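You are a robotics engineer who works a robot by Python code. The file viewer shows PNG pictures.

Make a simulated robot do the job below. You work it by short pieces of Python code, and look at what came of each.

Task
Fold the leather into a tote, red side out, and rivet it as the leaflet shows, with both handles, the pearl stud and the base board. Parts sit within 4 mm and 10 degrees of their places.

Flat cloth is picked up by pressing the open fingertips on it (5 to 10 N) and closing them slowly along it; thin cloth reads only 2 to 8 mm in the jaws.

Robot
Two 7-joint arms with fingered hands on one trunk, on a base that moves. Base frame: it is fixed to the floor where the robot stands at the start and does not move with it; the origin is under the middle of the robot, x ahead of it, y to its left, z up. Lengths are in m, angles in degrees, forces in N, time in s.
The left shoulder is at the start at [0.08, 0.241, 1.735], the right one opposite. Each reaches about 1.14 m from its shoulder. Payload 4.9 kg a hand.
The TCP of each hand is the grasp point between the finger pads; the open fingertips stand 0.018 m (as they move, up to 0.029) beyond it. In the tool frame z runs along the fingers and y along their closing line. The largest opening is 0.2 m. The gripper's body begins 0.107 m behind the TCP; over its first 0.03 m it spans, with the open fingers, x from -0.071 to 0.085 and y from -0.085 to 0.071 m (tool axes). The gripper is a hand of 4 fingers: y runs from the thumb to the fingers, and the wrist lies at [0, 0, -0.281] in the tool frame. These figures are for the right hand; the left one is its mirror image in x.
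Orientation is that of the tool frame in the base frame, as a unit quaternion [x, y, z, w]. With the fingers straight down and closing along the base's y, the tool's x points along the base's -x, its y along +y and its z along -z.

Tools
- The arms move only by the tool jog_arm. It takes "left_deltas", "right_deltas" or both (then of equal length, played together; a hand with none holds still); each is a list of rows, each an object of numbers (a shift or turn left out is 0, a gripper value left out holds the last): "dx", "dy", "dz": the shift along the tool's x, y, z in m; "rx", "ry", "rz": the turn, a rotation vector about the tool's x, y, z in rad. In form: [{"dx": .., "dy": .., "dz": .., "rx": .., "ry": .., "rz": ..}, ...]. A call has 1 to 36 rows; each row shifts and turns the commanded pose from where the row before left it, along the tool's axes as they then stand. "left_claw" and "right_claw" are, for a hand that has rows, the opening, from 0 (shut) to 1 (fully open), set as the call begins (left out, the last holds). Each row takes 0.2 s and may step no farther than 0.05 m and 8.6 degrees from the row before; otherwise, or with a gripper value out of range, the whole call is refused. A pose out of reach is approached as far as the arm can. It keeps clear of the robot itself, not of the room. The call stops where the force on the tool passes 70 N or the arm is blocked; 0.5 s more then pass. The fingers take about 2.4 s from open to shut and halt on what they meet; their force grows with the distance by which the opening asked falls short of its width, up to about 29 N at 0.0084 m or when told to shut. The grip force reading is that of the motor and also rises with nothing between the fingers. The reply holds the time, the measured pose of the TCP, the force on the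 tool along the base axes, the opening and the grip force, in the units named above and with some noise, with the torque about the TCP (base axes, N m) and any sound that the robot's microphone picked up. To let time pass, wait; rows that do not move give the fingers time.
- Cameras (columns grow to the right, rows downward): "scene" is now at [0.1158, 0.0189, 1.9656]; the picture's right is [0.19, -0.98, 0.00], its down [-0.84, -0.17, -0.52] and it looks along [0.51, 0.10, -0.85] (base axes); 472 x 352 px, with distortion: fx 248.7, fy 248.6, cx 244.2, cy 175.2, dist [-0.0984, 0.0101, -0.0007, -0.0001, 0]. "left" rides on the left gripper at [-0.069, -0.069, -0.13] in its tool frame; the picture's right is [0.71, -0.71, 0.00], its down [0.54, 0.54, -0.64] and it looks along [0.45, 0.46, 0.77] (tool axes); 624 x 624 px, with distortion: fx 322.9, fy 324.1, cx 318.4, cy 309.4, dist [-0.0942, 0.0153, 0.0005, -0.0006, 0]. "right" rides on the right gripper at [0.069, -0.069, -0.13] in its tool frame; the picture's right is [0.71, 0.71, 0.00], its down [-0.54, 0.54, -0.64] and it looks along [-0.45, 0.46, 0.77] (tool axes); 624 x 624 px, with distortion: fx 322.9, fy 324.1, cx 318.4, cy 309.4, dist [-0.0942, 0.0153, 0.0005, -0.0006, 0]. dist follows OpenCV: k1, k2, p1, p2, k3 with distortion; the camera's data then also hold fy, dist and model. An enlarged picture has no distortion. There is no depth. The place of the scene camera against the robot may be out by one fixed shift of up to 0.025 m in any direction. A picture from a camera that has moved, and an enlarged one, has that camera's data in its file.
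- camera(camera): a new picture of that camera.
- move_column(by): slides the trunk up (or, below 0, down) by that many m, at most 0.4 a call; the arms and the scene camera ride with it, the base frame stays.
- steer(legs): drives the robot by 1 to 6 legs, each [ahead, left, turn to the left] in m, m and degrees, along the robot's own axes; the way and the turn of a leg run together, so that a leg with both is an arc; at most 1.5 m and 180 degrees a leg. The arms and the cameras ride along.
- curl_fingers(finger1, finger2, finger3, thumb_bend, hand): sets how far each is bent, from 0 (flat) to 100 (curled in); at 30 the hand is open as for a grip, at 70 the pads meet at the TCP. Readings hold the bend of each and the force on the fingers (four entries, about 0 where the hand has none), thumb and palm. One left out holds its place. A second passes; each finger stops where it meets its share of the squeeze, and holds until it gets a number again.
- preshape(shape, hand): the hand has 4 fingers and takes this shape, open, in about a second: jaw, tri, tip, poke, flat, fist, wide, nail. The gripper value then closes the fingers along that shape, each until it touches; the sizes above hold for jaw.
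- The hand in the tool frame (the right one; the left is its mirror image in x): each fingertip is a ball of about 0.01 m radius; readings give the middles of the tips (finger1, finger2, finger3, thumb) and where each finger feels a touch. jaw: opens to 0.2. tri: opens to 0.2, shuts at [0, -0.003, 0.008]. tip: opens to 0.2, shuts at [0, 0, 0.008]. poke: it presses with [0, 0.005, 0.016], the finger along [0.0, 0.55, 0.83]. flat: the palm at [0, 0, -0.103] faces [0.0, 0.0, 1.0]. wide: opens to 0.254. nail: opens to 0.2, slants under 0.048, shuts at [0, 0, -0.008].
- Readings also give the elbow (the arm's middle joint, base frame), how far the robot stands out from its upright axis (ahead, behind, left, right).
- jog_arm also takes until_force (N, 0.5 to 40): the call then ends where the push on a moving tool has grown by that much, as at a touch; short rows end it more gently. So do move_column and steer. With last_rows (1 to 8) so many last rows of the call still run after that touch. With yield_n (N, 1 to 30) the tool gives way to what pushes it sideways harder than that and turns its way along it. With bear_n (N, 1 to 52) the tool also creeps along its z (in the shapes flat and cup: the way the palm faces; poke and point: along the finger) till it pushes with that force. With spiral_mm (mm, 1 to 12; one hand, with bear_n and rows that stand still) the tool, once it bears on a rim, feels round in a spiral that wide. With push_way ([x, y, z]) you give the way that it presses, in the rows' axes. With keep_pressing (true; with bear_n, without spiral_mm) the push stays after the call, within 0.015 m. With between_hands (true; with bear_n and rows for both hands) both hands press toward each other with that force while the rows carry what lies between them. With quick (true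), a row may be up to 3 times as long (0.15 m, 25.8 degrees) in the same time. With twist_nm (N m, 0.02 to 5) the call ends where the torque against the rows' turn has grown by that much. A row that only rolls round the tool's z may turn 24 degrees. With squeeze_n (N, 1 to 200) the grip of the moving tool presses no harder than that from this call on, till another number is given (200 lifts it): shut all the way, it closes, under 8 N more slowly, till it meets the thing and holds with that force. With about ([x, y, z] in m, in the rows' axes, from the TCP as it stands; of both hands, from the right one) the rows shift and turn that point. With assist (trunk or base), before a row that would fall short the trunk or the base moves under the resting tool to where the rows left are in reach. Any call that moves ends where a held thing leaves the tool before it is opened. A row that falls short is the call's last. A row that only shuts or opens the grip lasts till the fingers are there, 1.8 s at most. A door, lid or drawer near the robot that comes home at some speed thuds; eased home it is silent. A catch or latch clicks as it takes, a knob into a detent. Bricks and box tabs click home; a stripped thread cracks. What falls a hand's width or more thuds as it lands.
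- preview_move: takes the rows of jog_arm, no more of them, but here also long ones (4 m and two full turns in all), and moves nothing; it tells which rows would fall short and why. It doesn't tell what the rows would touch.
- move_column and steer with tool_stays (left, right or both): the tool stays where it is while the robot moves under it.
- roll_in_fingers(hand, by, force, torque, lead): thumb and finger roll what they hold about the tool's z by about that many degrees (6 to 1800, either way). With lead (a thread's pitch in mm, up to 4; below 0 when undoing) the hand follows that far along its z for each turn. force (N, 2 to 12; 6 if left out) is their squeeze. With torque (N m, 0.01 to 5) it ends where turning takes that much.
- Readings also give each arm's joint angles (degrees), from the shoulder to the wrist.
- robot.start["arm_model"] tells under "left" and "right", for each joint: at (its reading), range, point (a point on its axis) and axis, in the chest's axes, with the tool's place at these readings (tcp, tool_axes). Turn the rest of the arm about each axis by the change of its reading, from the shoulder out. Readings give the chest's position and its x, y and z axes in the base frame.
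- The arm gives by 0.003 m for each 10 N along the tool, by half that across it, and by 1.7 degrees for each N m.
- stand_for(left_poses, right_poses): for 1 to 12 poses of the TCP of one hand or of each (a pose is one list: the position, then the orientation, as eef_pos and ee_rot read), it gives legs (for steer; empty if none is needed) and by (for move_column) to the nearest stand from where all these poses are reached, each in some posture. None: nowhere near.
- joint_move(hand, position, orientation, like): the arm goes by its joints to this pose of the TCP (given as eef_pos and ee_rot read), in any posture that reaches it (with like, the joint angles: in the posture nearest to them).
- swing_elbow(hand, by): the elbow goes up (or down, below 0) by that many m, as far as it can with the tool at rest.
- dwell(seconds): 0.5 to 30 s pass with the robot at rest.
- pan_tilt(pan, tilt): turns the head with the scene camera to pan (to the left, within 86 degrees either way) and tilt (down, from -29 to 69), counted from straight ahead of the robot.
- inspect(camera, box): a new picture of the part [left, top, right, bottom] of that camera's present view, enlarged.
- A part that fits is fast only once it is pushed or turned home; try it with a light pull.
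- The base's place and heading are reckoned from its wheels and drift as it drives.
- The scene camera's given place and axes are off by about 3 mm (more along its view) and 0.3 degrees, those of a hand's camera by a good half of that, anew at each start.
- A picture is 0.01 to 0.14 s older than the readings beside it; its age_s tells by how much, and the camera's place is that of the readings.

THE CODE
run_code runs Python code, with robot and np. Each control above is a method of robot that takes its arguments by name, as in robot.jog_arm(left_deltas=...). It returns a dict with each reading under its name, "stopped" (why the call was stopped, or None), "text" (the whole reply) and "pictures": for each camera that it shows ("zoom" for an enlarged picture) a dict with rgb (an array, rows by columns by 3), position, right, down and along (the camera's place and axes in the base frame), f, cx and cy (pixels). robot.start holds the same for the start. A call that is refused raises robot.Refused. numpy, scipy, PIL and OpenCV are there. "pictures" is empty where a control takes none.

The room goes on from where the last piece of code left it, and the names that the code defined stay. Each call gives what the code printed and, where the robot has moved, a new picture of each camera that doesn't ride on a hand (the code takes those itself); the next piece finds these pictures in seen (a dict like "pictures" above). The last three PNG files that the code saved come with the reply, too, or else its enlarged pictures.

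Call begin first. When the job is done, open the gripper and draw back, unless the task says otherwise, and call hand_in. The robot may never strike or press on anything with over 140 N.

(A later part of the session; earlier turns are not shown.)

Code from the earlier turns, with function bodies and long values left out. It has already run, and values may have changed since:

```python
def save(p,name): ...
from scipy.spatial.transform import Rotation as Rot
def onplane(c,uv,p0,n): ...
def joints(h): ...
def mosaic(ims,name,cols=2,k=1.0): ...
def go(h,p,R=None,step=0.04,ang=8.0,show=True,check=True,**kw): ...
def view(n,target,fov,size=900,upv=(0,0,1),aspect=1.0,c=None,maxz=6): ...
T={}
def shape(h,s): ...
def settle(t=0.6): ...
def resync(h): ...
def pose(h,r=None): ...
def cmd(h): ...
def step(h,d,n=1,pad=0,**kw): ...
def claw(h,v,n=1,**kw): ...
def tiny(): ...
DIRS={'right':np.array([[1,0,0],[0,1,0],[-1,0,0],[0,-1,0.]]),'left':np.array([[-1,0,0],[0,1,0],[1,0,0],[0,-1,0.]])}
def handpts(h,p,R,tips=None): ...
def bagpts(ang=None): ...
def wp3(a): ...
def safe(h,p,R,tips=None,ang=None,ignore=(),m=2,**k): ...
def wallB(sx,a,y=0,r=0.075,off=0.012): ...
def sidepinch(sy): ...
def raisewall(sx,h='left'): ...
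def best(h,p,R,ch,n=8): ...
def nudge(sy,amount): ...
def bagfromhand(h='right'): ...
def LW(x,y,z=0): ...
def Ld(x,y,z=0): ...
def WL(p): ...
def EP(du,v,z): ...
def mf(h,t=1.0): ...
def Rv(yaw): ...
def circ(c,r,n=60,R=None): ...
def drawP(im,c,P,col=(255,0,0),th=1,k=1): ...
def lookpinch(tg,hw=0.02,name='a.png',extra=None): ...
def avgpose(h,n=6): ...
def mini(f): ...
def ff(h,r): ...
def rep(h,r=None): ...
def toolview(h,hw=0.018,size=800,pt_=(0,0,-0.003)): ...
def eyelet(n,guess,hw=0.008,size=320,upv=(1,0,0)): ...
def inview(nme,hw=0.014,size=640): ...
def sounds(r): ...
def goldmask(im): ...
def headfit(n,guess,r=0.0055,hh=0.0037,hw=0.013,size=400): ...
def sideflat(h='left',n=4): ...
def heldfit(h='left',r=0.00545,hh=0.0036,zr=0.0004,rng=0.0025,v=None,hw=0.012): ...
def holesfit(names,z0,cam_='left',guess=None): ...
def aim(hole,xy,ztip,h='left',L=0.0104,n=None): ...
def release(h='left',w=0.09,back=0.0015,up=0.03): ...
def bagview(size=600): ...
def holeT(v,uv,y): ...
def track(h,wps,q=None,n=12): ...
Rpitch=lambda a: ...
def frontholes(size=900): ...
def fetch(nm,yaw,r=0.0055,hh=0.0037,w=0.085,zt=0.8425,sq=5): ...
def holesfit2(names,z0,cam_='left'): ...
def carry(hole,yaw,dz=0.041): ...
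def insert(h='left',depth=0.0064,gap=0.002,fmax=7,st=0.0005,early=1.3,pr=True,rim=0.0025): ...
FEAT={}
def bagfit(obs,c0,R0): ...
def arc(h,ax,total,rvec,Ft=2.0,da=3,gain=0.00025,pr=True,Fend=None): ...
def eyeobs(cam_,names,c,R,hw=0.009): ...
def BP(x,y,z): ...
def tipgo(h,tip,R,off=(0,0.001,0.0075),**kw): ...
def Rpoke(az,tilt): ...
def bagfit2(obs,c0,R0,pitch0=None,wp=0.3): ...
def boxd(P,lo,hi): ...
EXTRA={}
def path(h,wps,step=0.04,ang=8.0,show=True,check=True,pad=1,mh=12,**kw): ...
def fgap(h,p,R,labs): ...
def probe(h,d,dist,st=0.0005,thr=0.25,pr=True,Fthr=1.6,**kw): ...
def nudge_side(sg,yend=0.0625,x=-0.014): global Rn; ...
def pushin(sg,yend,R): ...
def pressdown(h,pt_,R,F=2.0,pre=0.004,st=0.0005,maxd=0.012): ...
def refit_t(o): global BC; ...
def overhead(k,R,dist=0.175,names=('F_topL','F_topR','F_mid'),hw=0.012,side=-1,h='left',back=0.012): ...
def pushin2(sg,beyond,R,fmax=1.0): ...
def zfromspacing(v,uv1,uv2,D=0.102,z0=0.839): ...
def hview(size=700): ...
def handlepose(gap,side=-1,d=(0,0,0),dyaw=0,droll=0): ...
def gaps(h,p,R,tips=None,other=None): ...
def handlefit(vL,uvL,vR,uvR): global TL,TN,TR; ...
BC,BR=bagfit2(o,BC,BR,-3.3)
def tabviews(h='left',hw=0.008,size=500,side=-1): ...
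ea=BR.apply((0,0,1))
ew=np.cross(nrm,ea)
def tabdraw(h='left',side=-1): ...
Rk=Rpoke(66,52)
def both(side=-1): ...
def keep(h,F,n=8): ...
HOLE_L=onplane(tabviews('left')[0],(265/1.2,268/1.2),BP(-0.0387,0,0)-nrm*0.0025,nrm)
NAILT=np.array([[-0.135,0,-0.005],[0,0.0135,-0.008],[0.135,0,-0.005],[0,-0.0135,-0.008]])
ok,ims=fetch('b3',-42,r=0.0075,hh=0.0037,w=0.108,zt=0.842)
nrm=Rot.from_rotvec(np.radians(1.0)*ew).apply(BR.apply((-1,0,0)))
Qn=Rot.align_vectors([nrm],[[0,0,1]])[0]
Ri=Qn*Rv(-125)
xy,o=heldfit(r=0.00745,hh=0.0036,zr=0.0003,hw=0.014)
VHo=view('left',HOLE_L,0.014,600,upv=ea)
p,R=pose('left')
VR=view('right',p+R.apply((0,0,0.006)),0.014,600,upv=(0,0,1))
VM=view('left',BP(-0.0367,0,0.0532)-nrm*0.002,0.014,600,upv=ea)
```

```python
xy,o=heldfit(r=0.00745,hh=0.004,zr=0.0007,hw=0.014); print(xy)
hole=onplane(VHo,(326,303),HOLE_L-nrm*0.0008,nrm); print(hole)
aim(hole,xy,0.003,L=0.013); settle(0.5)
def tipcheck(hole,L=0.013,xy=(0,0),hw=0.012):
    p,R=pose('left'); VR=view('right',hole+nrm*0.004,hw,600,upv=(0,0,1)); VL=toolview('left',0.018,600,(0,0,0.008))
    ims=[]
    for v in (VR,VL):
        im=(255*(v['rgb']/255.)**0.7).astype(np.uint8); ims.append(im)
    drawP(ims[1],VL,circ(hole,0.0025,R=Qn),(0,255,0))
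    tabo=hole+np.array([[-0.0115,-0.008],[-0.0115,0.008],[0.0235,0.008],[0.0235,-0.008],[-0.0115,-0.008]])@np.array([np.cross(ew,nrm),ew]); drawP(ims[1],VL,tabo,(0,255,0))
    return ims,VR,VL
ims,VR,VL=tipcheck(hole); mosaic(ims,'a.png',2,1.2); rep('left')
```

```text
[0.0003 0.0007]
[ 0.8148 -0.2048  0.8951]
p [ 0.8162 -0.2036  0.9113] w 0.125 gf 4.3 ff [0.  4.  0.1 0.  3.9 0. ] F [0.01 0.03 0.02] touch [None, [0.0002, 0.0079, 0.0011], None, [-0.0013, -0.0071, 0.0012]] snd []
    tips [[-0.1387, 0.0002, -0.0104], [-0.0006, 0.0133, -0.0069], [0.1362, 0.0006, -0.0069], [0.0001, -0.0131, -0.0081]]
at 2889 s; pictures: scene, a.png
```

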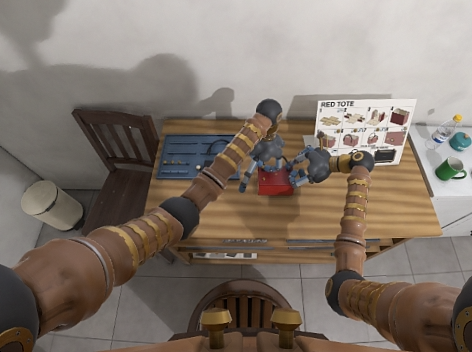

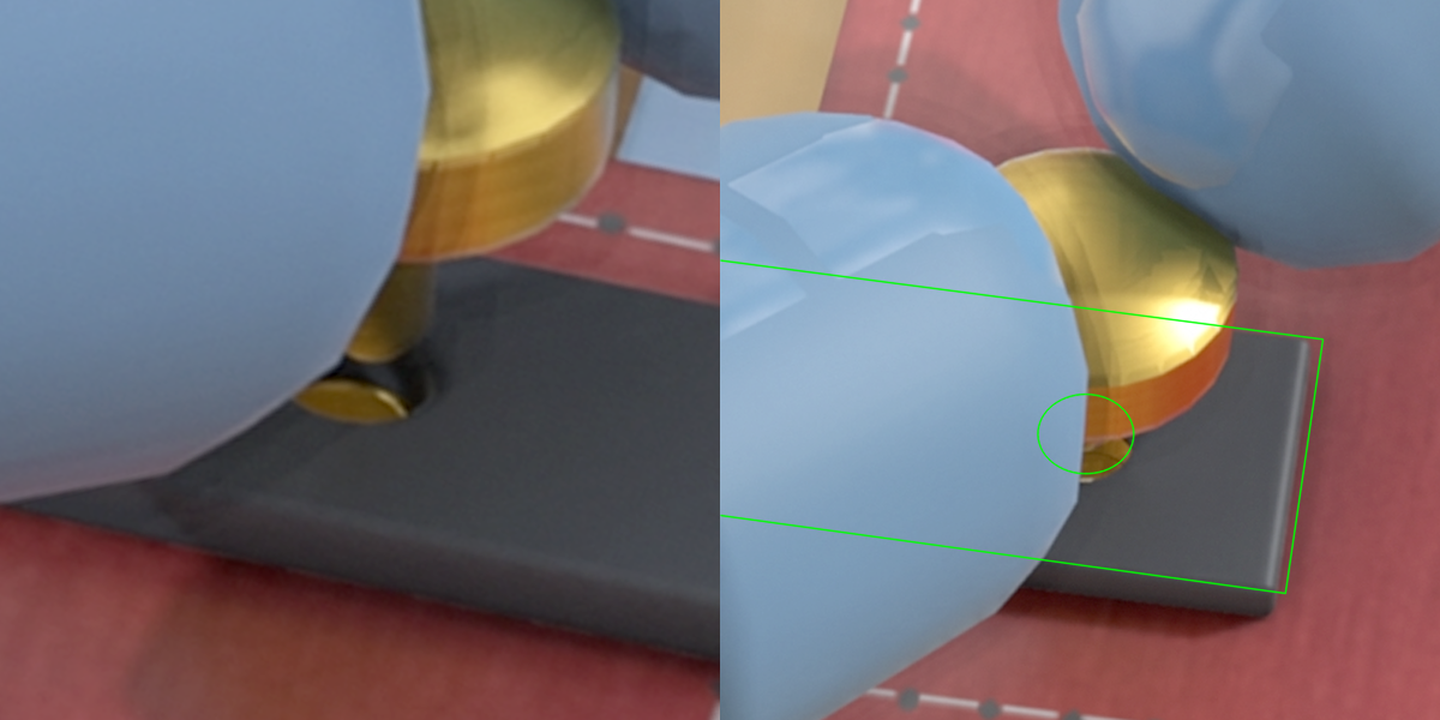

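```python
ea2=np.cross(ew,nrm)
step('left',ew*0.0007-ea2*0.0003,1,3); step('left',-nrm*0.0012,2,4)
hole2=hole+nrm*0.0007+ew*0.0007
ims,VR,VL=tipcheck(hole2); mosaic(ims,'a.png',2,1.2); rep('left')
```

```text
p [ 0.8156 -0.2029  0.9103] w 0.125 gf 4.0 ff [0.  4.  0.1 0.  3.9 0.1] F [ 0.11 -0.07 -0.16] touch [None, [-0.0004, 0.0082, 0.0017], None, [-0.0005, -0.0072, 0.0016]] snd []
    tips [[-0.1387, 0.0002, -0.0104], [-0.0006, 0.0133, -0.0069], [0.1362, 0.0006, -0.0069], [0.0001, -0.0131, -0.0081]]
at 2893 s; pictures: scene, a.png
```

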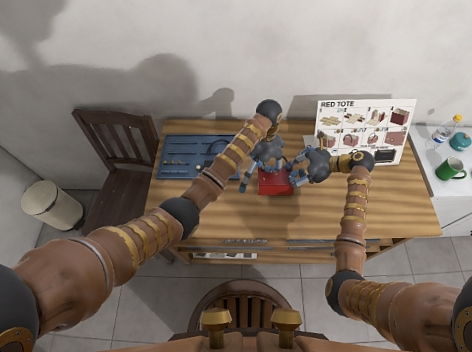

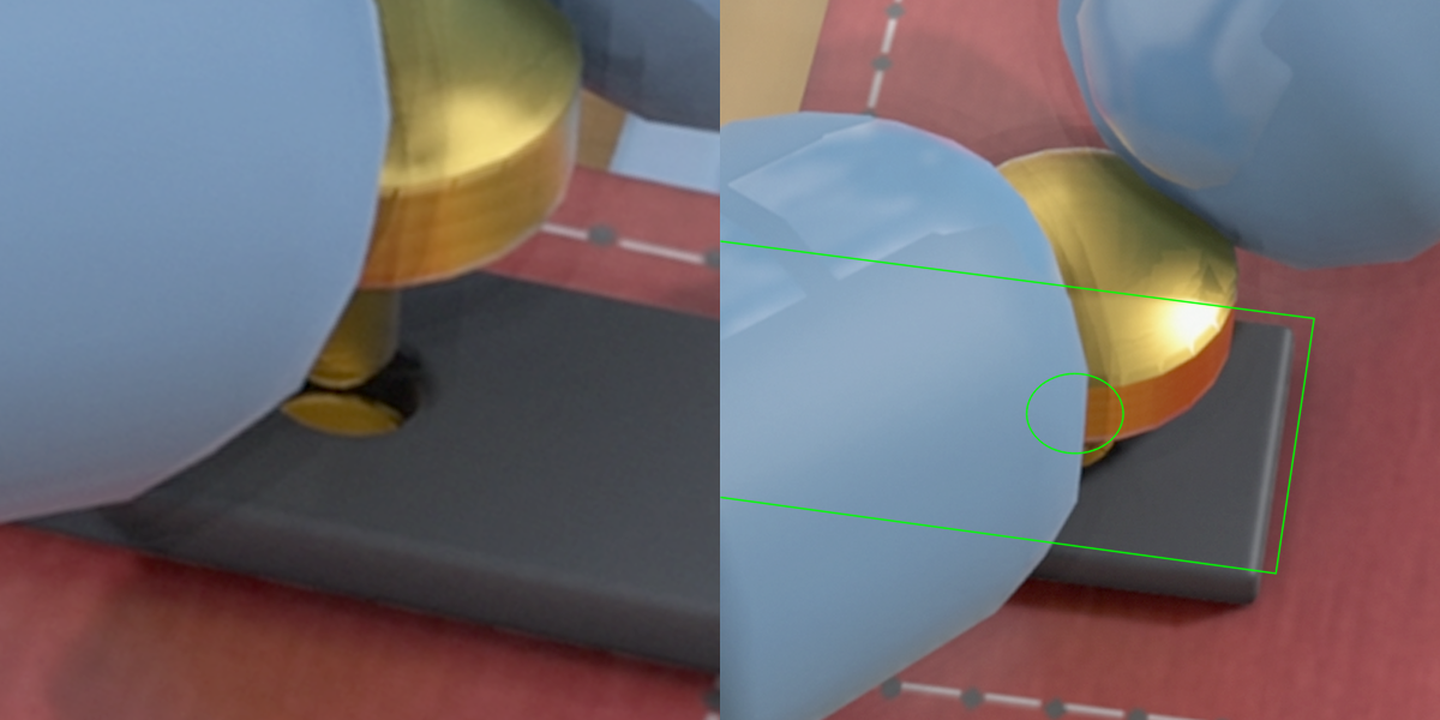

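```python
step('left',ea2*0.0003,1,3)
res=insert(depth=0.0083,gap=0.001,rim=0.003); print(res)
ims,VR,VL=tipcheck(hole2); mosaic(ims,'a.png',2,1); print(ff('right',settle(0.5)))
```

```text
in 0.0 F [-0.1  0.2  0.1] ff [0.1 4.1 0.1 0.  3.9 0.1] []
in 4.0 F [-0.2 -0.2  0.2] ff [0.  4.1 0.1 0.  4.  0.1] []
in 5.0 F [-0.2  0.3  0. ] ff [0.  4.1 0.1 0.  4.1 0. ] []
in 5.5 F [-0.3 -0.2  0.3] ff [0.1 4.2 0.1 0.  3.8 0. ] []
in 6.5 F [-0.3  0.3  0.6] ff [0.  4.3 0.  0.  4.  0. ] []
in 7.0 F [-0.4 -0.   0.3] ff [0.  4.3 0.1 0.  3.9 0. ] []
in 7.5 F [-0.3 -0.1  0.6] ff [0.  4.2 0.  0.  4.  0. ] []
in 8.0 F [-0.3  0.   1.2] ff [0.  4.5 0.  0.  4.3 0.1] []
in 8.5 F [-0.1  0.   2.2] ff [0.  5.5 0.  0.  4.7 0.1] []
in 9.0 F [0.9 0.5 2.3] ff [0.1 5.7 0.  0.  5.3 0.1] []
in 9.5 F [0.1 0.2 2.6] ff [0.  5.7 0.1 0.1 5.3 0. ] []
in 10.0 F [-0.5 -0.5  5.3] ff [0.  5.7 0.  0.1 4.6 0. ] ['heard: snap']
('sound', 0.010000000000000005, ['heard: snap'])
[0.  0.1 0.  0.  3.7 0. ]
at 2925 s; pictures: scene, a.png
```

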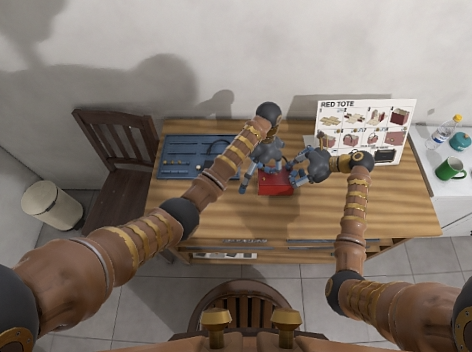

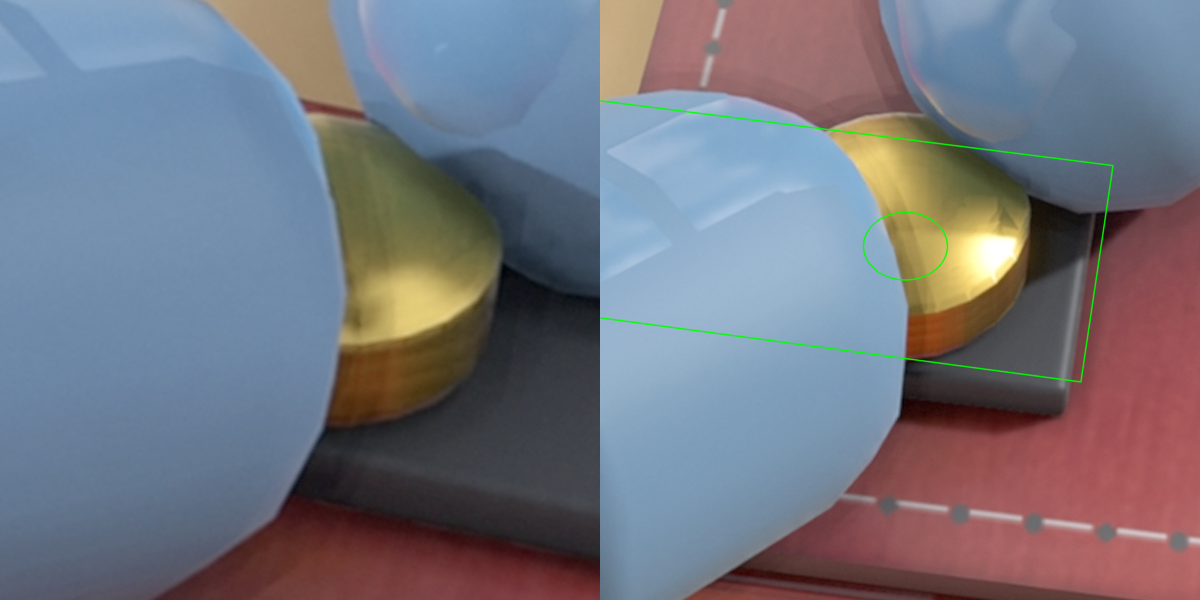

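```python
release(w=0.115,back=0.002,up=0.04)
r=step('right',(0,0,0.0005),1,3); resync('right'); print(ff('right',r))
for i in range(6):
    r=step('right',(0,0,0.001),1,3); print(ff('right',r)[4],end=' ')
l=view('left',BP(-0.038,-0.051,0.085),0.03,500,upv=(0,0,1)); b=view('right',BP(-0.038,0,0.10),0.09,500,upv=(0,0,1))
step('right',(-0.012,-0.01,0.026),5,3)
tv,ims=tabdraw('right')
mosaic([l['rgb'],b['rgb'],(255*(ims[1]/255.)**0.6).astype(np.uint8)],'a.png',3,1.1)
```

```text
[0.  0.  0.  0.  4.5 0. ]
1.9 0.6 0.3 0.1 0.0 0.1
at 2939 s; pictures: scene, a.png
```

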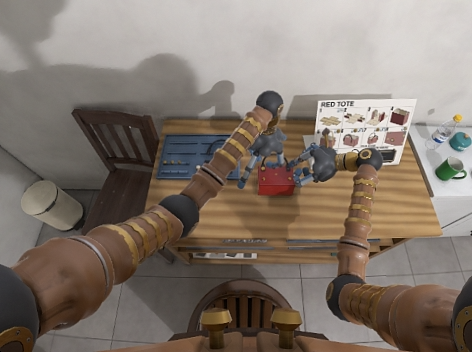

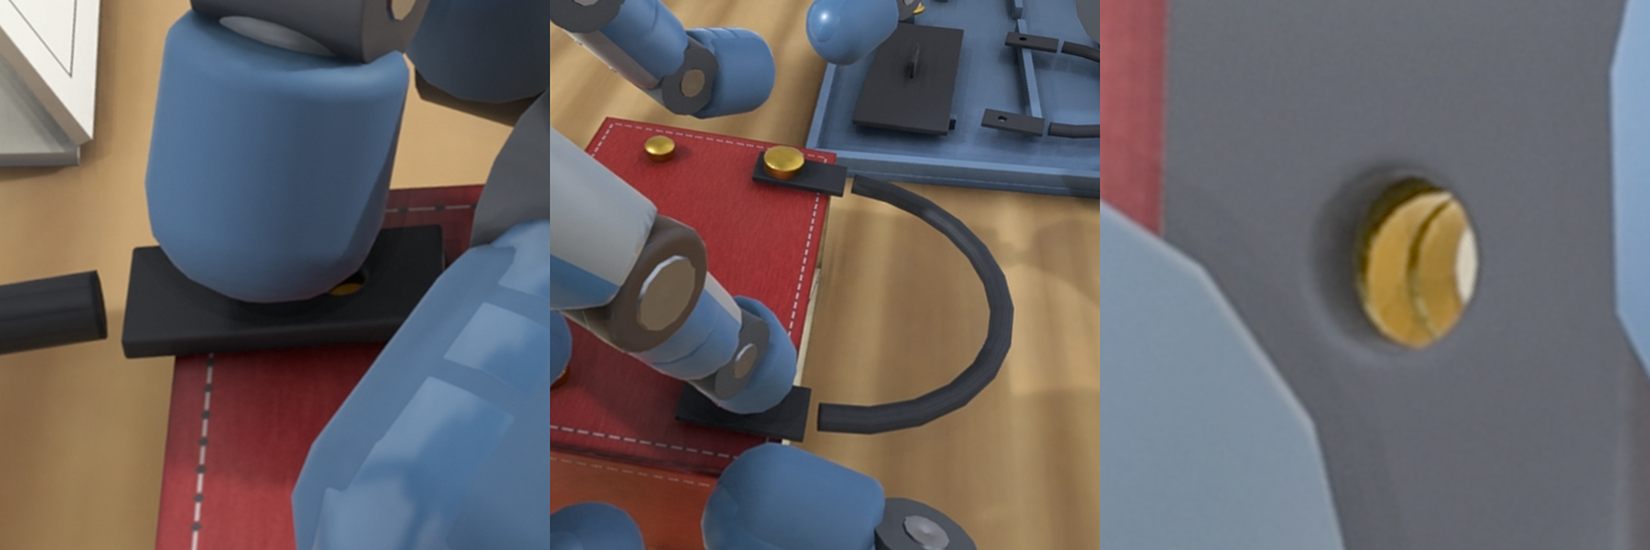

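```python
HOLE_R=BP(-0.0387,-0.051,0.0773); nrm=BR.apply((-1,0,0)); Qn=Rot.align_vectors([nrm],[[0,0,1]])[0]
pr_=HOLE_R+[-0.045,-0.165,0.035]
for yw in (-45,-55,-65): print(yw,[gaps('left',HOLE_R+nrm*d,Qn*Rv(yw),NAILT,other=(pr_,Rk,None)) for d in (0.004,0.045)])
print(gaps('right',pr_,Rk))
go('right',pr_,Rk,show=False); print(joints('right'))
go('left',(0.84,-0.06,0.945),Rv(-90),show=False)
ok,ims=fetch('b2',-55,r=0.0075,hh=0.004,w=0.108,zt=0.842); print(ok)
b=view('right',HOLE_R,0.06,500,upv=(0,0,1))
mosaic(ims+[b['rgb']],'a.png',4,0.9)
```

```text
-45 [{'hand': (59, 'f1tip'), 'bag': (3, 'f2tip'), 'table': (70, 'f3tip'), 'tray': (106, 'f3tip'), 'leaflet': (68, 'f2')}, {'hand': (50, 'f1tip'), 'bag': (44, 'f2tip'), 'table': (111, 'f3tip'), 'tray': (132, 'f3tip'), 'leaflet': (77, 'f2')}]
-55 [{'hand': (73, 'f1tip'), 'bag': (3, 'thtip'), 'table': (69, 'f3tip'), 'tray': (121, 'f3tip'), 'leaflet': (67, 'f2')}, {'hand': (65, 'f1tip'), 'bag': (44, 'thtip'), 'table': (110, 'f3tip'), 'tray': (145, 'f3tip'), 'leaflet': (78, 'f2')}]
-65 [{'hand': (91, 'f1tip'), 'bag': (3, 'f2tip'), 'table': (68, 'f3tip'), 'tray': (138, 'f3tip'), 'leaflet': (70, 'f2')}, {'hand': (86, 'f1tip'), 'bag': (44, 'f2tip'), 'table': (109, 'f3tip'), 'tray': (160, 'f3tip'), 'leaflet': (82, 'f2')}]
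{'hand': (189, 'th'), 'bag': (130, 'thtip'), 'table': (67, 'f2'), 'tray': (354, 'thtip'), 'leaflet': (73, 'f1')}
[  13.     7.4   26.3   89.3   49.3 -104.4   85.9]
head [0.8748 0.1596 0.844 ] 0.9318397177117017 [0.8758 0.1581 0.876 ]
p [0.8755 0.1598 0.8419] w 0.0225 gf 0.0 ff [0.1 0.  0.  0.1 0.1 0. ] F [-0.25  0.18  0.41] touch None snd []
    tips [[-0.1457, 0.0001, -0.0136], [-0.0001, 0.0215, -0.0078], [0.1439, 0.0004, -0.011], [0.0, -0.0206, -0.0085]]
p [0.8755 0.1598 0.8419] w 0.008 gf 5.1 ff [0.  4.6 0.  0.1 5.9 0. ] F [0.67 1.42 2.34] touch [None, [-0.0018, 0.0082, 0.0001], None, [0.0001, -0.007, 0.0003]] snd []
    tips [[-0.1215, -0.0002, 0.0036], [-0.0001, 0.0143, -0.0083], [0.131, -0.0006, -0.0011], [-0.0004, -0.0127, -0.0084]]
p [0.8754 0.1596 0.8458] w 0.0064 gf 4.7 ff [0.  3.9 0.1 0.  4.3 0. ] F [-0.29  0.52 -0.14] touch [None, [-0.0011, 0.0079, 0.0011], None, [0.0001, -0.0064, 0.0007]] snd []
    tips [[-0.121, 0.0003, 0.0037], [-0.0003, 0.0144, -0.0076], [0.131, -0.0006, -0.0011], [0.0004, -0.0131, -0.0072]]
True
at 2955 s; pictures: scene, a.png
```

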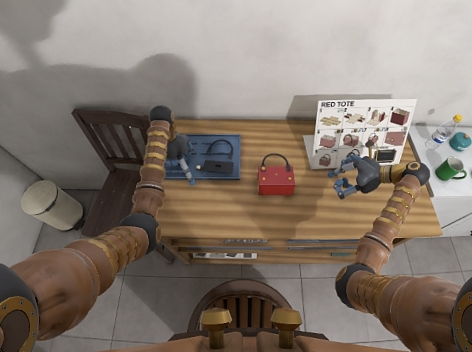

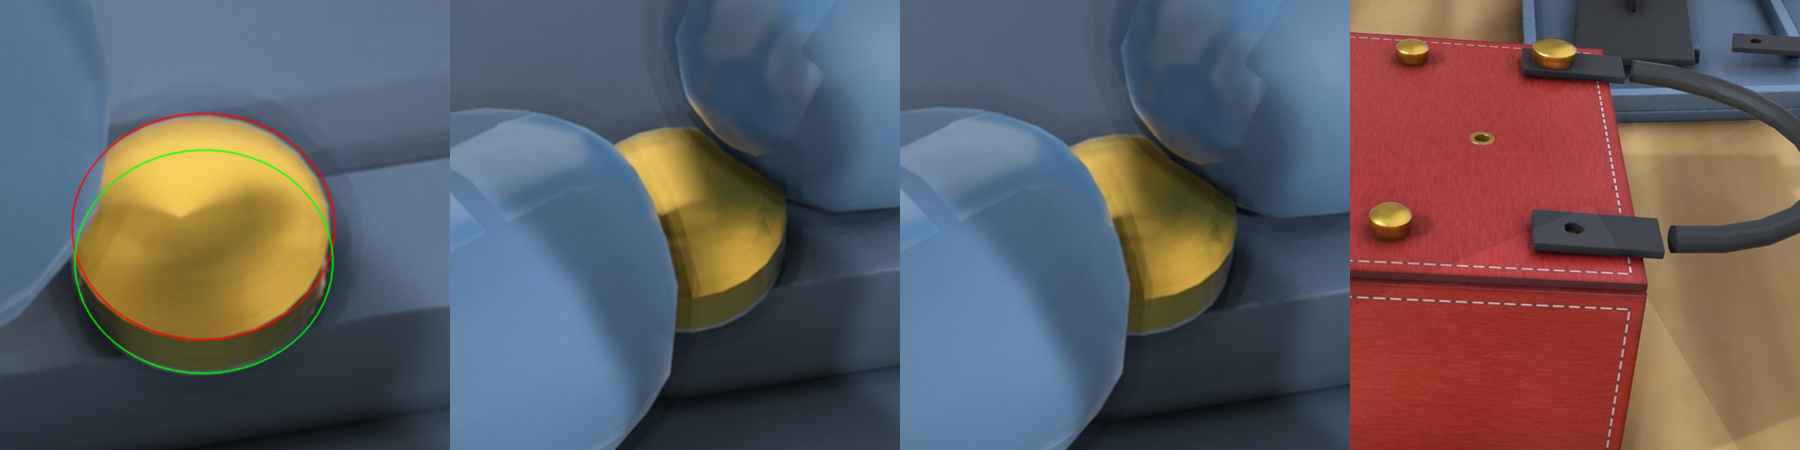

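```python
import inspect as _i
print(pose('left'),pose('right'))
```

```text
(array([0.8754, 0.1596, 0.8458]), Rotation.from_matrix(array([[ 0.8217,  0.5699, -0.0002],
                            [ 0.5699, -0.8217,  0.0004],
                            [ 0.0001, -0.0004, -1.    ]]))) (array([ 0.7713, -0.4695,  0.9333]), Rotation.from_matrix(array([[ 0.9121, -0.2505,  0.3244],
                            [-0.4099, -0.5602,  0.7199],
                            [ 0.0014, -0.7896, -0.6137]])))
at 2955 s; pictures: none, as the robot has not moved
```

```python
sideflat()
step('left',(0,0,0.011),8,1); rep('left')
p,R=cmd('left')
go('left',(p[0],p[1],0.94),R,step=0.012,show=False)
tg=HOLE_R+nrm*0.048
go('left',(tg[0],tg[1],max(tg[2],0.94)),Qn*Rv(-55),step=0.018,show=False); settle(0.6)
rep('left')
xy,out=heldfit(r=0.00745,hh=0.004,zr=0.0007,hw=0.014); print(xy)
V=view('left',HOLE_R,0.014,600,upv=ea); im=V['rgb'].copy(); drawP(im,V,circ(HOLE_R,0.0025,R=Qn),(0,255,0))
mosaic([out,im],'m.png')
print(HOLE_R,nrm,ea,ew)
```

```text
bend [8.0, 73.0, 15.0, 63.0] [0.1 4.3 0.  0.1 4.6 0.1]
p [0.8753 0.1596 0.8569] w 0.1252 gf 4.2 ff [0.  4.3 0.1 0.  4.5 0. ] F [ 0.24  0.15 -0.08] touch [None, [-0.0012, 0.0089, 0.0005], None, [0.0002, -0.0075, 0.0005]] snd []
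    tips [[-0.1388, 0.0001, -0.0108], [-0.0003, 0.0144, -0.0076], [0.131, -0.0006, -0.0011], [0.0004, -0.0131, -0.0072]]
p [ 0.8198 -0.3046  0.9447] w 0.1252 gf 4.6 ff [0.  4.3 0.  0.  4.2 0.1] F [-0.15 -0.02  0.18] touch [None, [-0.0011, 0.008, 0.0011], None, [0.0001, -0.0071, 0.0017]] snd []
    tips [[-0.1388, 0.0001, -0.0108], [-0.0003, 0.0144, -0.0076], [0.131, -0.0006, -0.0011], [0.0004, -0.0131, -0.0072]]
[-0.0003  0.0005]
[ 0.8167 -0.3046  0.8984] [0.0666 0.001  0.9978] [ 0.9975  0.0233 -0.0666] [-0.0233  0.9997  0.0006]
at 2970 s; pictures: scene, m.png
```

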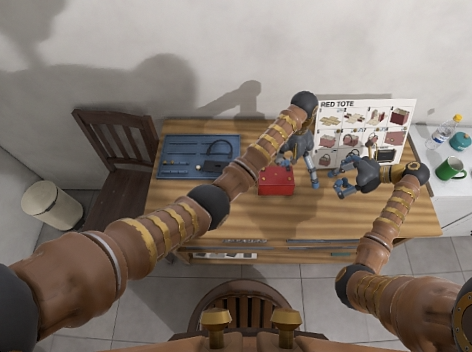

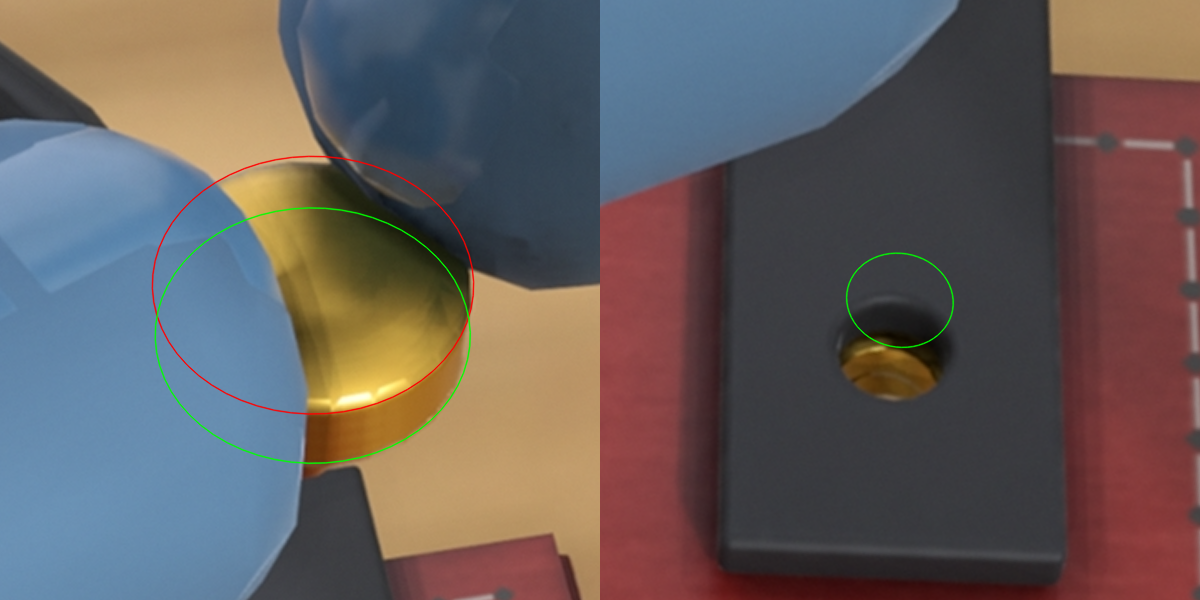

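```python
VR=view('right',HOLE_R,0.014,600,upv=(0,0,1))
im=(255*(VR['rgb']/255.)**0.7).astype(np.uint8); drawP(im,VR,circ(HOLE_R,0.0025,R=Qn),(0,255,0))
im2=(255*(V['rgb']/255.)**0.6).astype(np.uint8)
mosaic([im2,im],'m.png')
print(onplane(V,(295,347),HOLE_R,nrm),V['position'],VR['position'])
```

```text
[ 0.8141 -0.3045  0.8986] [ 0.7319 -0.2892  1.0807] [ 0.8077 -0.5519  1.0663]
at 2970 s; pictures: m.png
```

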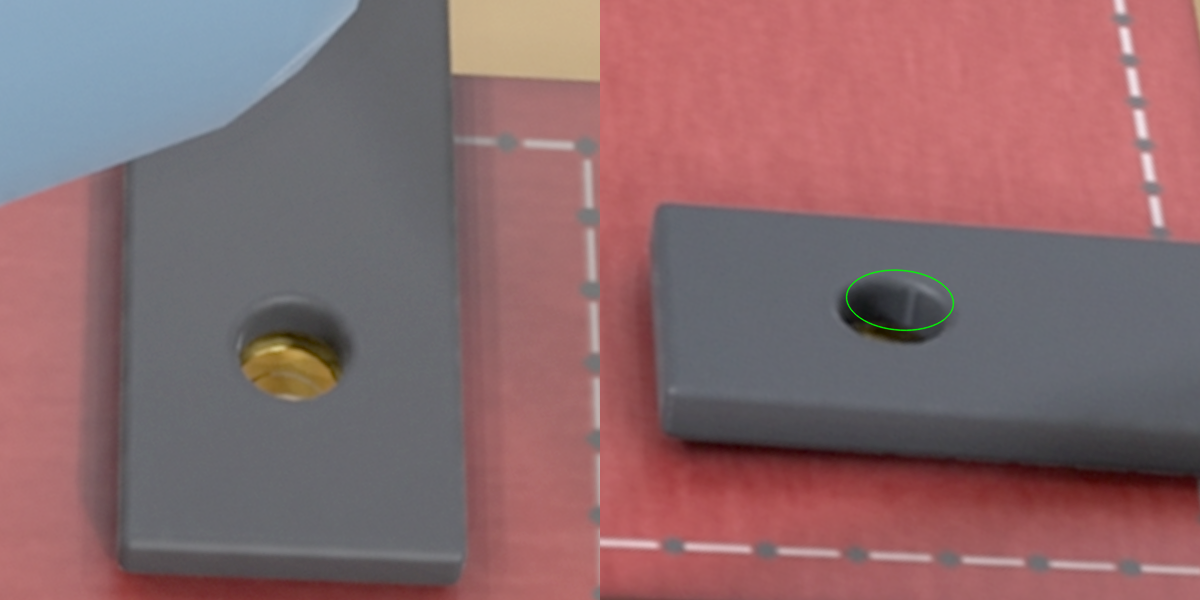

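```python
hole=onplane(V,(295,347),HOLE_R-nrm*0.0007,nrm); print(hole)
aim(hole,xy,0.008,L=0.013); settle(0.6); rep('left')
ims,VR,VL=tipcheck(hole); 
p,R=pose('left'); tip=p+R.apply((xy[0],xy[1],0.013))
drawP(ims[0],VR,circ(tip,0.002,R=Qn),(255,0,0)); drawP(ims[0],VR,circ(hole,0.0025,R=Qn),(0,255,0))
mosaic(ims,'m.png')
```

```text
[ 0.8145 -0.3045  0.8978]
p [ 0.8158 -0.3039  0.9194] w 0.1252 gf 4.9 ff [0.  4.3 0.  0.1 4.4 0. ] F [ 0.05 -0.21 -0.14] touch [None, [-0.0024, 0.0073, 0.0007], None, [0.0, -0.0061, 0.0003]] snd []
    tips [[-0.1388, 0.0001, -0.0108], [-0.0003, 0.0144, -0.0076], [0.131, -0.0006, -0.0011], [0.0004, -0.0131, -0.0072]]
at 2974 s; pictures: scene, m.png
```

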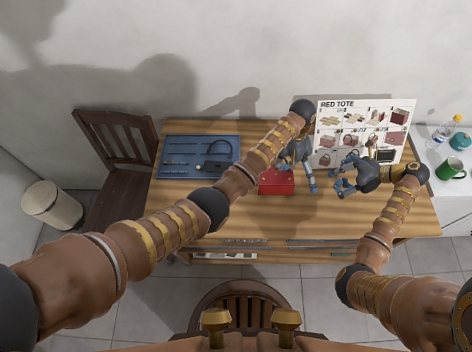

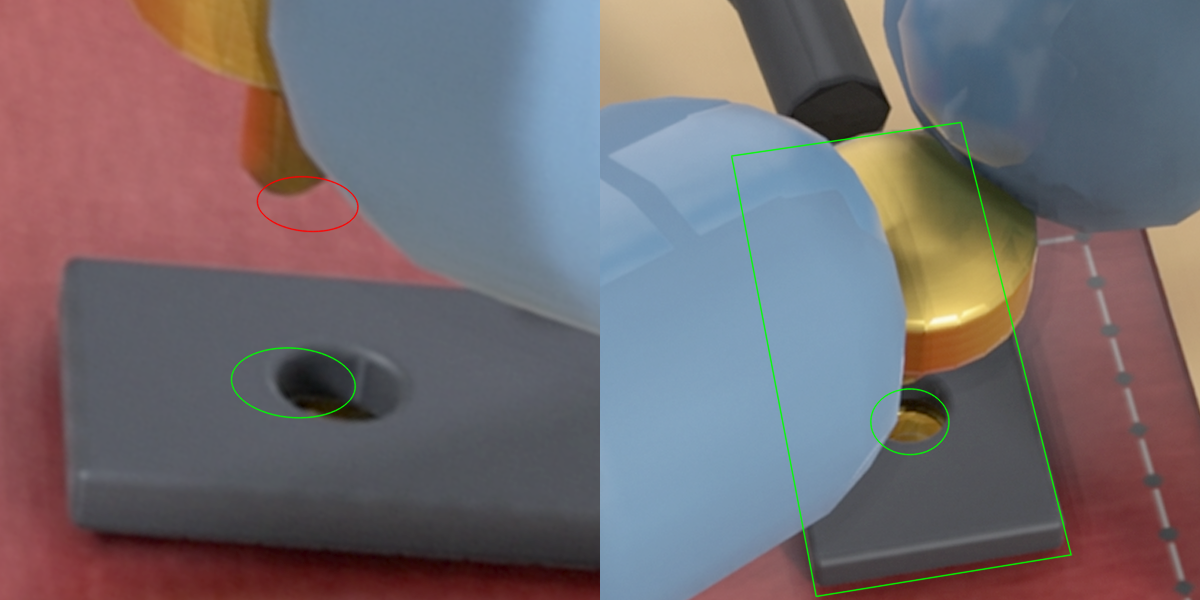

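```python
step('left',ea*0.0023-nrm*0.006,3,2); settle(0.6); rep('left')
hole=hole+ea*0.002-nrm*0.0015
ims,VR,VL=tipcheck(hole); 
p,R=pose('left'); tip=p+R.apply((xy[0],xy[1],0.013))
drawP(ims[0],VR,circ(tip,0.002,R=Qn),(255,0,0)); drawP(ims[0],VR,circ(hole,0.0025,R=Qn),(0,255,0))
mosaic(ims,'m.png'); print(tip,hole)
```

```text
p [ 0.8177 -0.3039  0.9134] w 0.1252 gf 4.6 ff [0.1 4.3 0.  0.  4.3 0. ] F [ 0.1   0.09 -0.14] touch [None, [-0.0019, 0.0078, 0.0009], None, [0.0, -0.0065, 0.0007]] snd []
    tips [[-0.1388, 0.0001, -0.0108], [-0.0003, 0.0144, -0.0076], [0.131, -0.0006, -0.0011], [0.0004, -0.0131, -0.0072]]
[ 0.8169 -0.3045  0.9005] [ 0.8164 -0.3045  0.8962]
at 2976 s; pictures: scene, m.png
```

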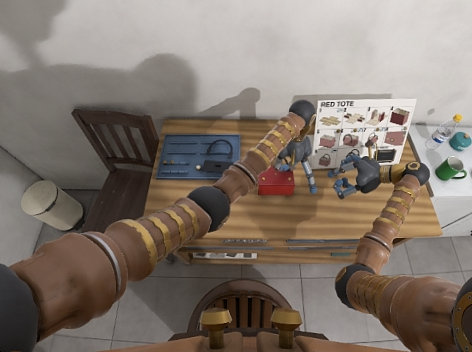

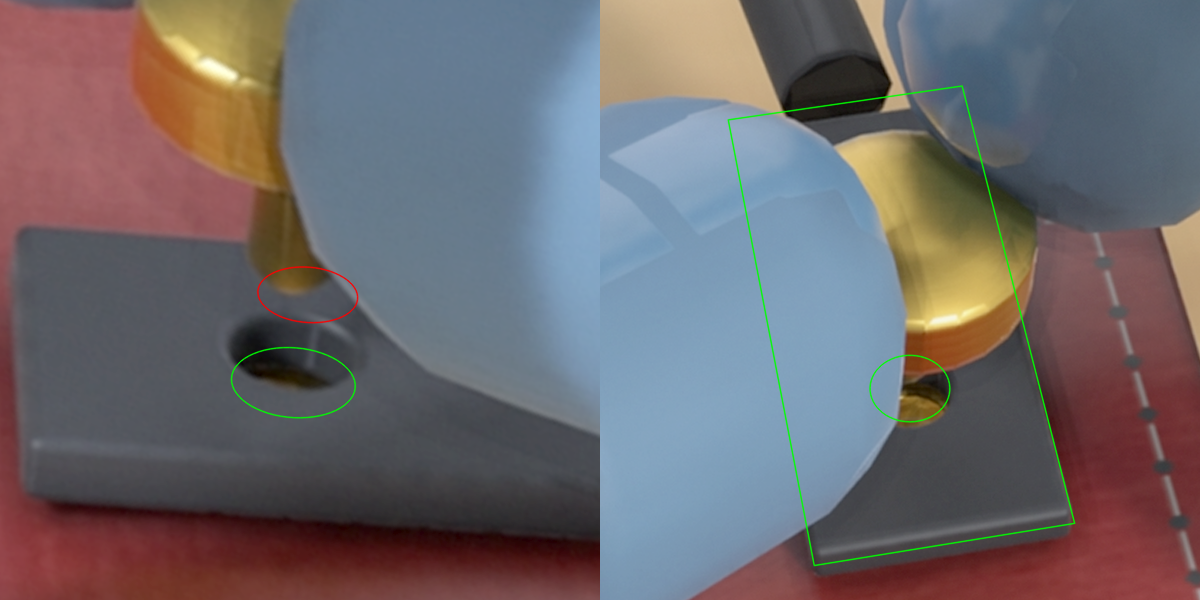

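```python
step('left',ea*0.0002-nrm*0.001,2,1)
res=insert(depth=0.0083,gap=0.003,rim=0.003); print(res); rep('left')
ims,VR,VL=tipcheck(hole); mosaic(ims,'m.png')
```

```text
in 5.5 F [ 0.1 -0.4  0.1] ff [0.  4.5 0.1 0.  4.5 0. ] []
in 6.5 F [-0.4 -0.2  0.2] ff [0.  4.8 0.  0.  4.7 0. ] []
in 7.0 F [-0.7 -0.5  0.2] ff [0.  4.7 0.  0.  4.6 0. ] []
in 7.5 F [-0.6  0.1  0.7] ff [0.  4.4 0.  0.1 4.9 0. ] []
in 8.0 F [-0.1 -0.1  0.5] ff [0.  5.1 0.  0.  4.8 0. ] []
in 8.5 F [-0.  -0.3  0.5] ff [0.  5.1 0.  0.  4.9 0.1] []
in 9.0 F [0.3 0.  0.6] ff [0.  5.2 0.  0.  4.9 0. ] []
in 9.5 F [-0.2  0.3  2.2] ff [0.  5.9 0.  0.1 5.8 0. ] []
in 10.0 F [-0.   0.4  2.6] ff [0.  6.1 0.1 0.  6.2 0.1] []
in 10.5 F [-1.2  1.1  5.5] ff [0.  5.8 0.  0.  7.2 0. ] ['heard: snap']
('sound', 0.01050000000000001, ['heard: snap'])
p [ 0.8171 -0.3041  0.8991] w 0.1253 gf 6.0 ff [0.  5.4 0.1 0.  6.8 0. ] F [-0.85  0.84  5.59] touch [None, [-0.0008, 0.007, 0.0009], None, [-0.0014, -0.0071, -0.0008]] snd []
    tips [[-0.1388, 0.0001, -0.0108], [-0.0002, 0.0138, -0.0077], [0.131, -0.0006, -0.0011], [0.0005, -0.0145, -0.0081]]
at 3003 s; pictures: scene, m.png
```

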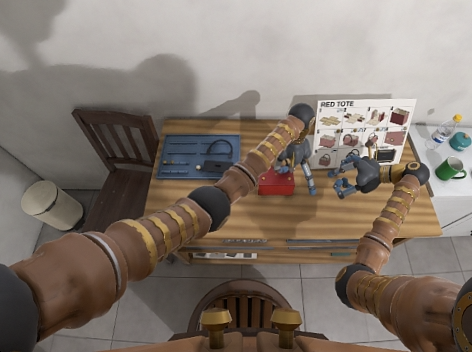

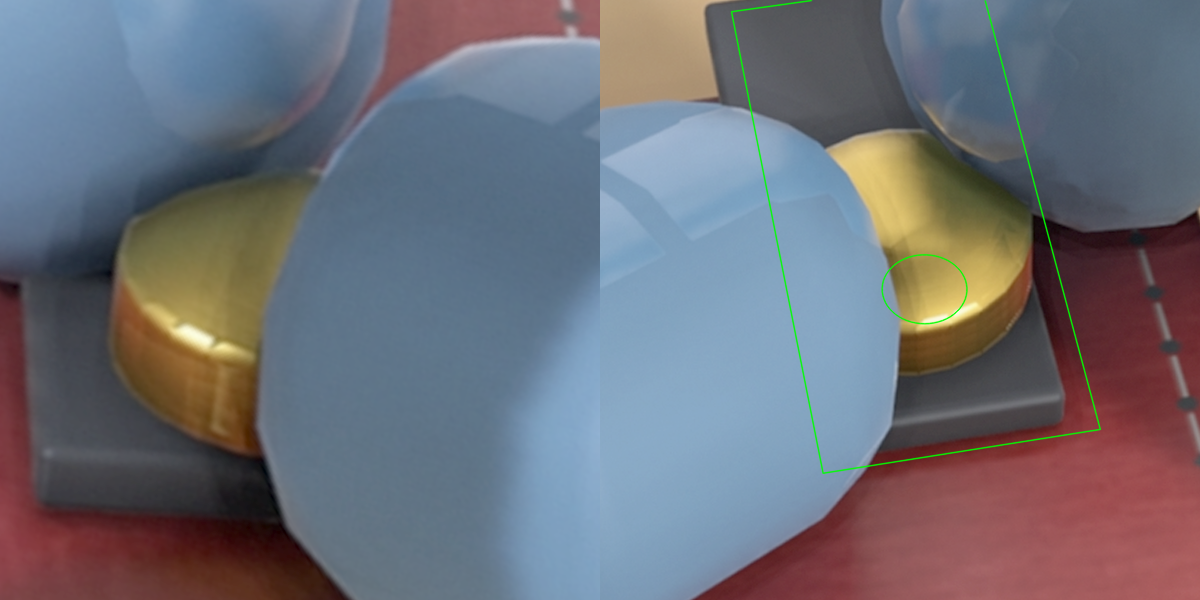

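```python
release(w=0.115,back=0.002,up=0.04); rep('left')
V1=view('right',BP(-0.0367,0,0.08),0.11,700,upv=(0,0,1))
mosaic([V1['rgb']],'m.png',cols=1)
```

```text
p [ 0.8199 -0.3041  0.9411] w 0.0225 gf 0.1 ff [0.  0.1 0.1 0.  0.  0. ] F [ 0.15  0.1  -0.28] touch None snd []
    tips [[-0.1462, 0.0, -0.0129], [-0.0003, 0.0207, -0.0076], [0.147, -0.0005, -0.0134], [-0.0005, -0.0202, -0.008]]
at 3008 s; pictures: scene, m.png
```

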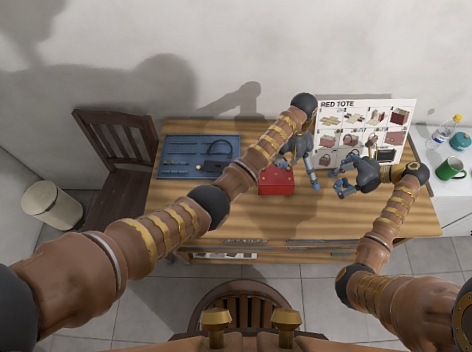

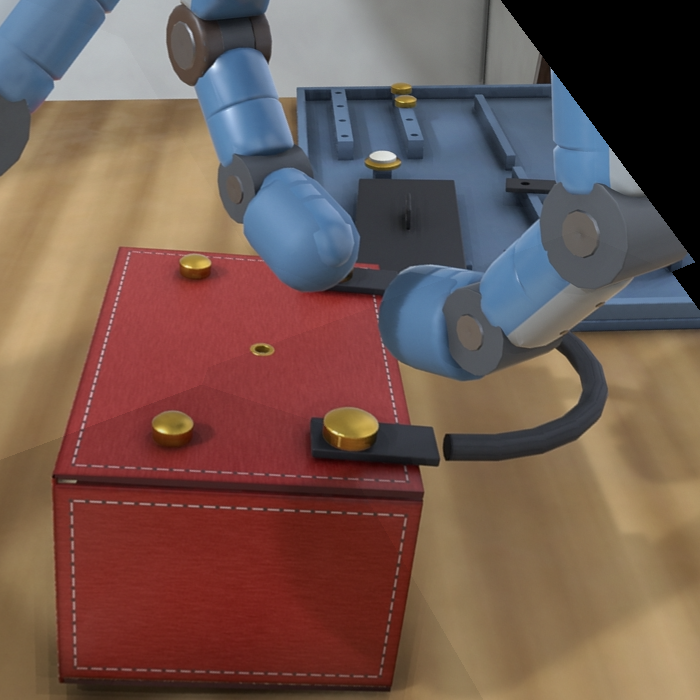

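```python
p,R=cmd('left')
go('left',(0.80,-0.22,0.96),Rv(-90),show=False); settle(0.6)
r=robot.inspect(camera='scene',box=[310,90,420,175]); save(r['pictures']['zoom'],'a.png')
o,ims=eyeobs('left',['F_mid'],BC,BR,0.012)
V1=view('left',BP(-0.0367,0,0.08),0.12,700,upv=ea); save(V1,'b.png')
print(FEAT)
```

```text
{'F_topR': array([-0.0367, -0.051 ,  0.0773]), 'F_topR_i': array([-0.0347, -0.051 ,  0.0773]), 'F_topL': array([-0.0367,  0.051 ,  0.0773]), 'F_topL_i': array([-0.0347,  0.051 ,  0.0773]), 'F_mid': array([-0.0367,  0.    ,  0.0532]), 'F_mid_i': array([-0.0347,  0.    ,  0.0532]), 'F_lowR': array([-0.0367, -0.051 ,  0.0292]), 'F_lowR_i': array([-0.0347, -0.051 ,  0.0292]), 'F_lowL': array([-0.0367,  0.051 ,  0.0292]), 'F_lowL_i': array([-0.0347,  0.051 ,  0.0292]), 'B_topR': array([ 0.0367, -0.051 ,  0.0773]), 'B_topR_i': array([ 0.0347, -0.051 ,  0.0773]), 'B_topL': array([0.0367, 0.051 , 0.0773]), 'B_topL_i': array([0.0347, 0.051 , 0.0773]), 'B_lowR': array([ 0.0367, -0.051 ,  0.0292]), 'B_lowR_i': array([ 0.0347, -0.051 ,  0.0292]), 'B_lowL': array([0.0367, 0.051 , 0.0292]), 'B_lowL_i': array([0.0347, 0.051 , 0.0292]), 'RF_top': array([-0.0347, -0.0514,  0.0769]), 'RF_top_i': array([-0.0327, -0.0514,  0.0769]), 'RF_low': array([-0.0347, -0.0514,  0.029 ]), 'RF_low_i': array([-0.0327, -0.0514,  0.029 ]), 'RB_top': array([ 0.0347, -0.0514,  0.0769]), 'RB_top_i': array([ 0.0327, -0.0514,  0.0769]), 'RB_low': array([ 0.0347, -0.0514,  0.029 ]), 'RB_low_i': array([ 0.0327, -0.0514,  0.029 ]), 'LF_top': array([-0.0347,  0.0514,  0.0769]), 'LF_top_i': array([-0.0327,  0.0514,  0.0769]), 'LF_low': array([-0.0347,  0.0514,  0.029 ]), 'LF_low_i': array([-0.0327,  0.0514,  0.029 ]), 'LB_top': array([0.0347, 0.0514, 0.0769]), 'LB_top_i': array([0.0327, 0.0514, 0.0769]), 'LB_low':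 array([0.0347, 0.0514, 0.029 ]), 'LB_low_i': array([0.0327, 0.0514, 0.029 ])}
at 3010 s; pictures: scene, a.png, b.png
```

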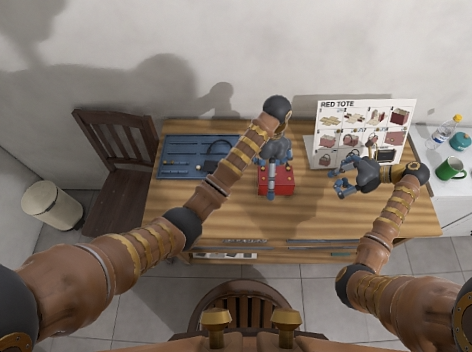

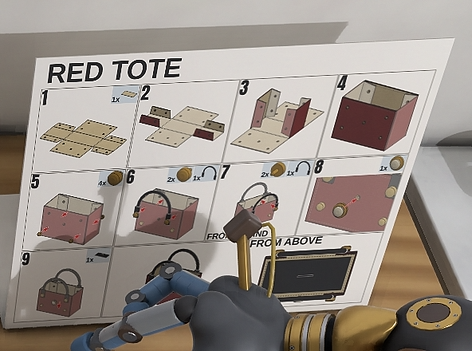

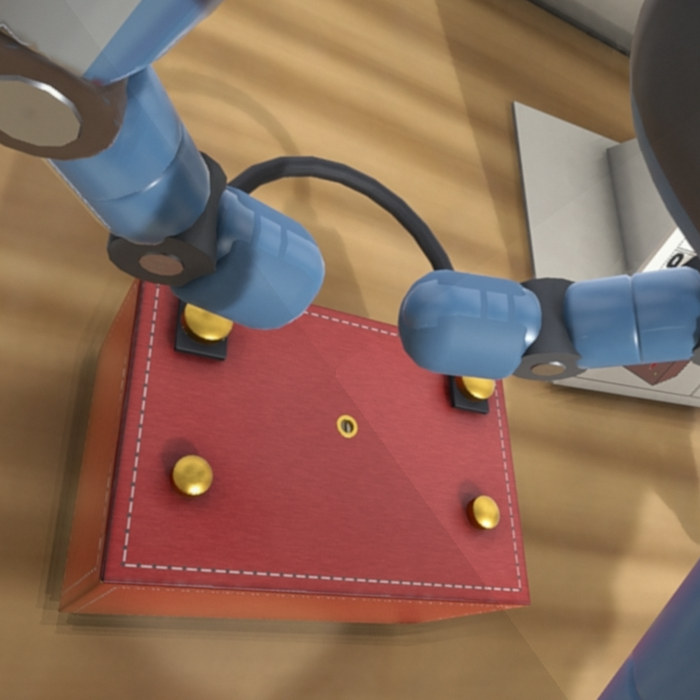

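```python
def handleP(side):
    a=np.linspace(0,np.pi,19); arcp=np.c_[0*a+side*0.0385,0.051*np.cos(a),0.107+0.051*np.sin(a)]
    legs=np.array([[side*0.0385,sg*0.051,z] for sg in(1,-1) for z in (0.07,0.08,0.09,0.1)])
    return np.r_[arcp,legs]
im=V1['rgb'].copy(); drawP(im,V1,BC+BR.apply(handleP(-1)[:19]),(0,255,0)); mosaic([im],'m.png',cols=1)
EXTRA['hF']=(handleP(-1),0.0045)
tipsP=[[0.122,0,0.003],[0,0.081,0.008],[-0.122,0,0.003],[0,-0.081,0.008]]
print(DIRS['right'])
P,rad,lab=handpts('right',np.zeros(3),Rv(90),tipsP)
cen=Rv(90).apply((0,0,0.008))
for (gx,gz) in [(-0.015,0.078),(-0.01,0.078),(0,0.078),(0.015,0.078),(-0.015,0.085),(-0.015,0.07)]:
    o=[]
    for ang in range(-90,91,15):
        Rb=Rot.from_euler('y',ang,degrees=True)
        X=cen+Rb.apply(handleP(-1)-[gx,0,gz])
        d=(np.linalg.norm(P[:,None]-X[None],axis=2).min(1)-rad-0.0045)
        Pb=Rb.inv().apply(P-cen)+[gx,0,gz]; db=boxd(Pb,(-0.0367,-0.071,0),(0.0367,0.071,0.0965))-rad
        db=np.array([x for x,l in zip(db,lab) if l not in('f2tip','thtip')])
        o.append((ang,int(d.min()*1000),int(db.min()*1000)))
    print(gx,gz,o)
```

```text
[[ 1.  0.  0.]
 [ 0.  1.  0.]
 [-1.  0.  0.]
 [ 0. -1.  0.]]
-0.015 0.078 [(-90, 22, 3), (-75, 22, 3), (-60, 18, 3), (-45, 13, 3), (-30, 12, 3), (-15, 18, 3), (0, 22, 3), (15, 20, 3), (30, 21, 3), (45, 19, 3), (60, 13, 3), (75, 12, 3), (90, 17, 3)]
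-0.01 0.078 [(-90, 25, 3), (-75, 23, 3), (-60, 18, 3), (-45, 12, 3), (-30, 11, 3), (-15, 14, 3), (0, 24, 3), (15, 19, 3), (30, 21, 3), (45, 20, 3), (60, 12, 3), (75, 10, 3), (90, 14, 3)]
0 0.078 [(-90, 33, 3), (-75, 25, 3), (-60, 16, 3), (-45, 10, 3), (-30, 7, 3), (-15, 8, 3), (0, 16, 3), (15, 18, 3), (30, 15, 3), (45, 21, 3), (60, 11, 3), (75, 7, 3), (90, 8, 3)]
0.015 0.078 [(-90, 45, 3), (-75, 31, 3), (-60, 12, 3), (-45, 7, 3), (-30, 1, 3), (-15, 0, 3), (0, 4, 3), (15, 15, 3), (30, 7, 3), (45, 12, 3), (60, 9, 3), (75, 1, 3), (90, 0, 3)]
-0.015 0.085 [(-90, 22, 1), (-75, 22, 3), (-60, 22, 3), (-45, 19, 3), (-30, 19, 4), (-15, 22, 5), (0, 22, 6), (15, 22, 5), (30, 21, 4), (45, 19, 3), (60, 19, 3), (75, 18, 3), (90, 18, 3)]
-0.015 0.07 [(-90, 22, 3), (-75, 15, 3), (-60, 10, 3), (-45, 5, 3), (-30, 5, 3), (-15, 11, 3), (0, 19, 3), (15, 12, 3), (30, 19, 3), (45, 11, 3), (60, 5, 3), (75, 5, 3), (90, 10, 3)]
at 3010 s; pictures: m.png
```

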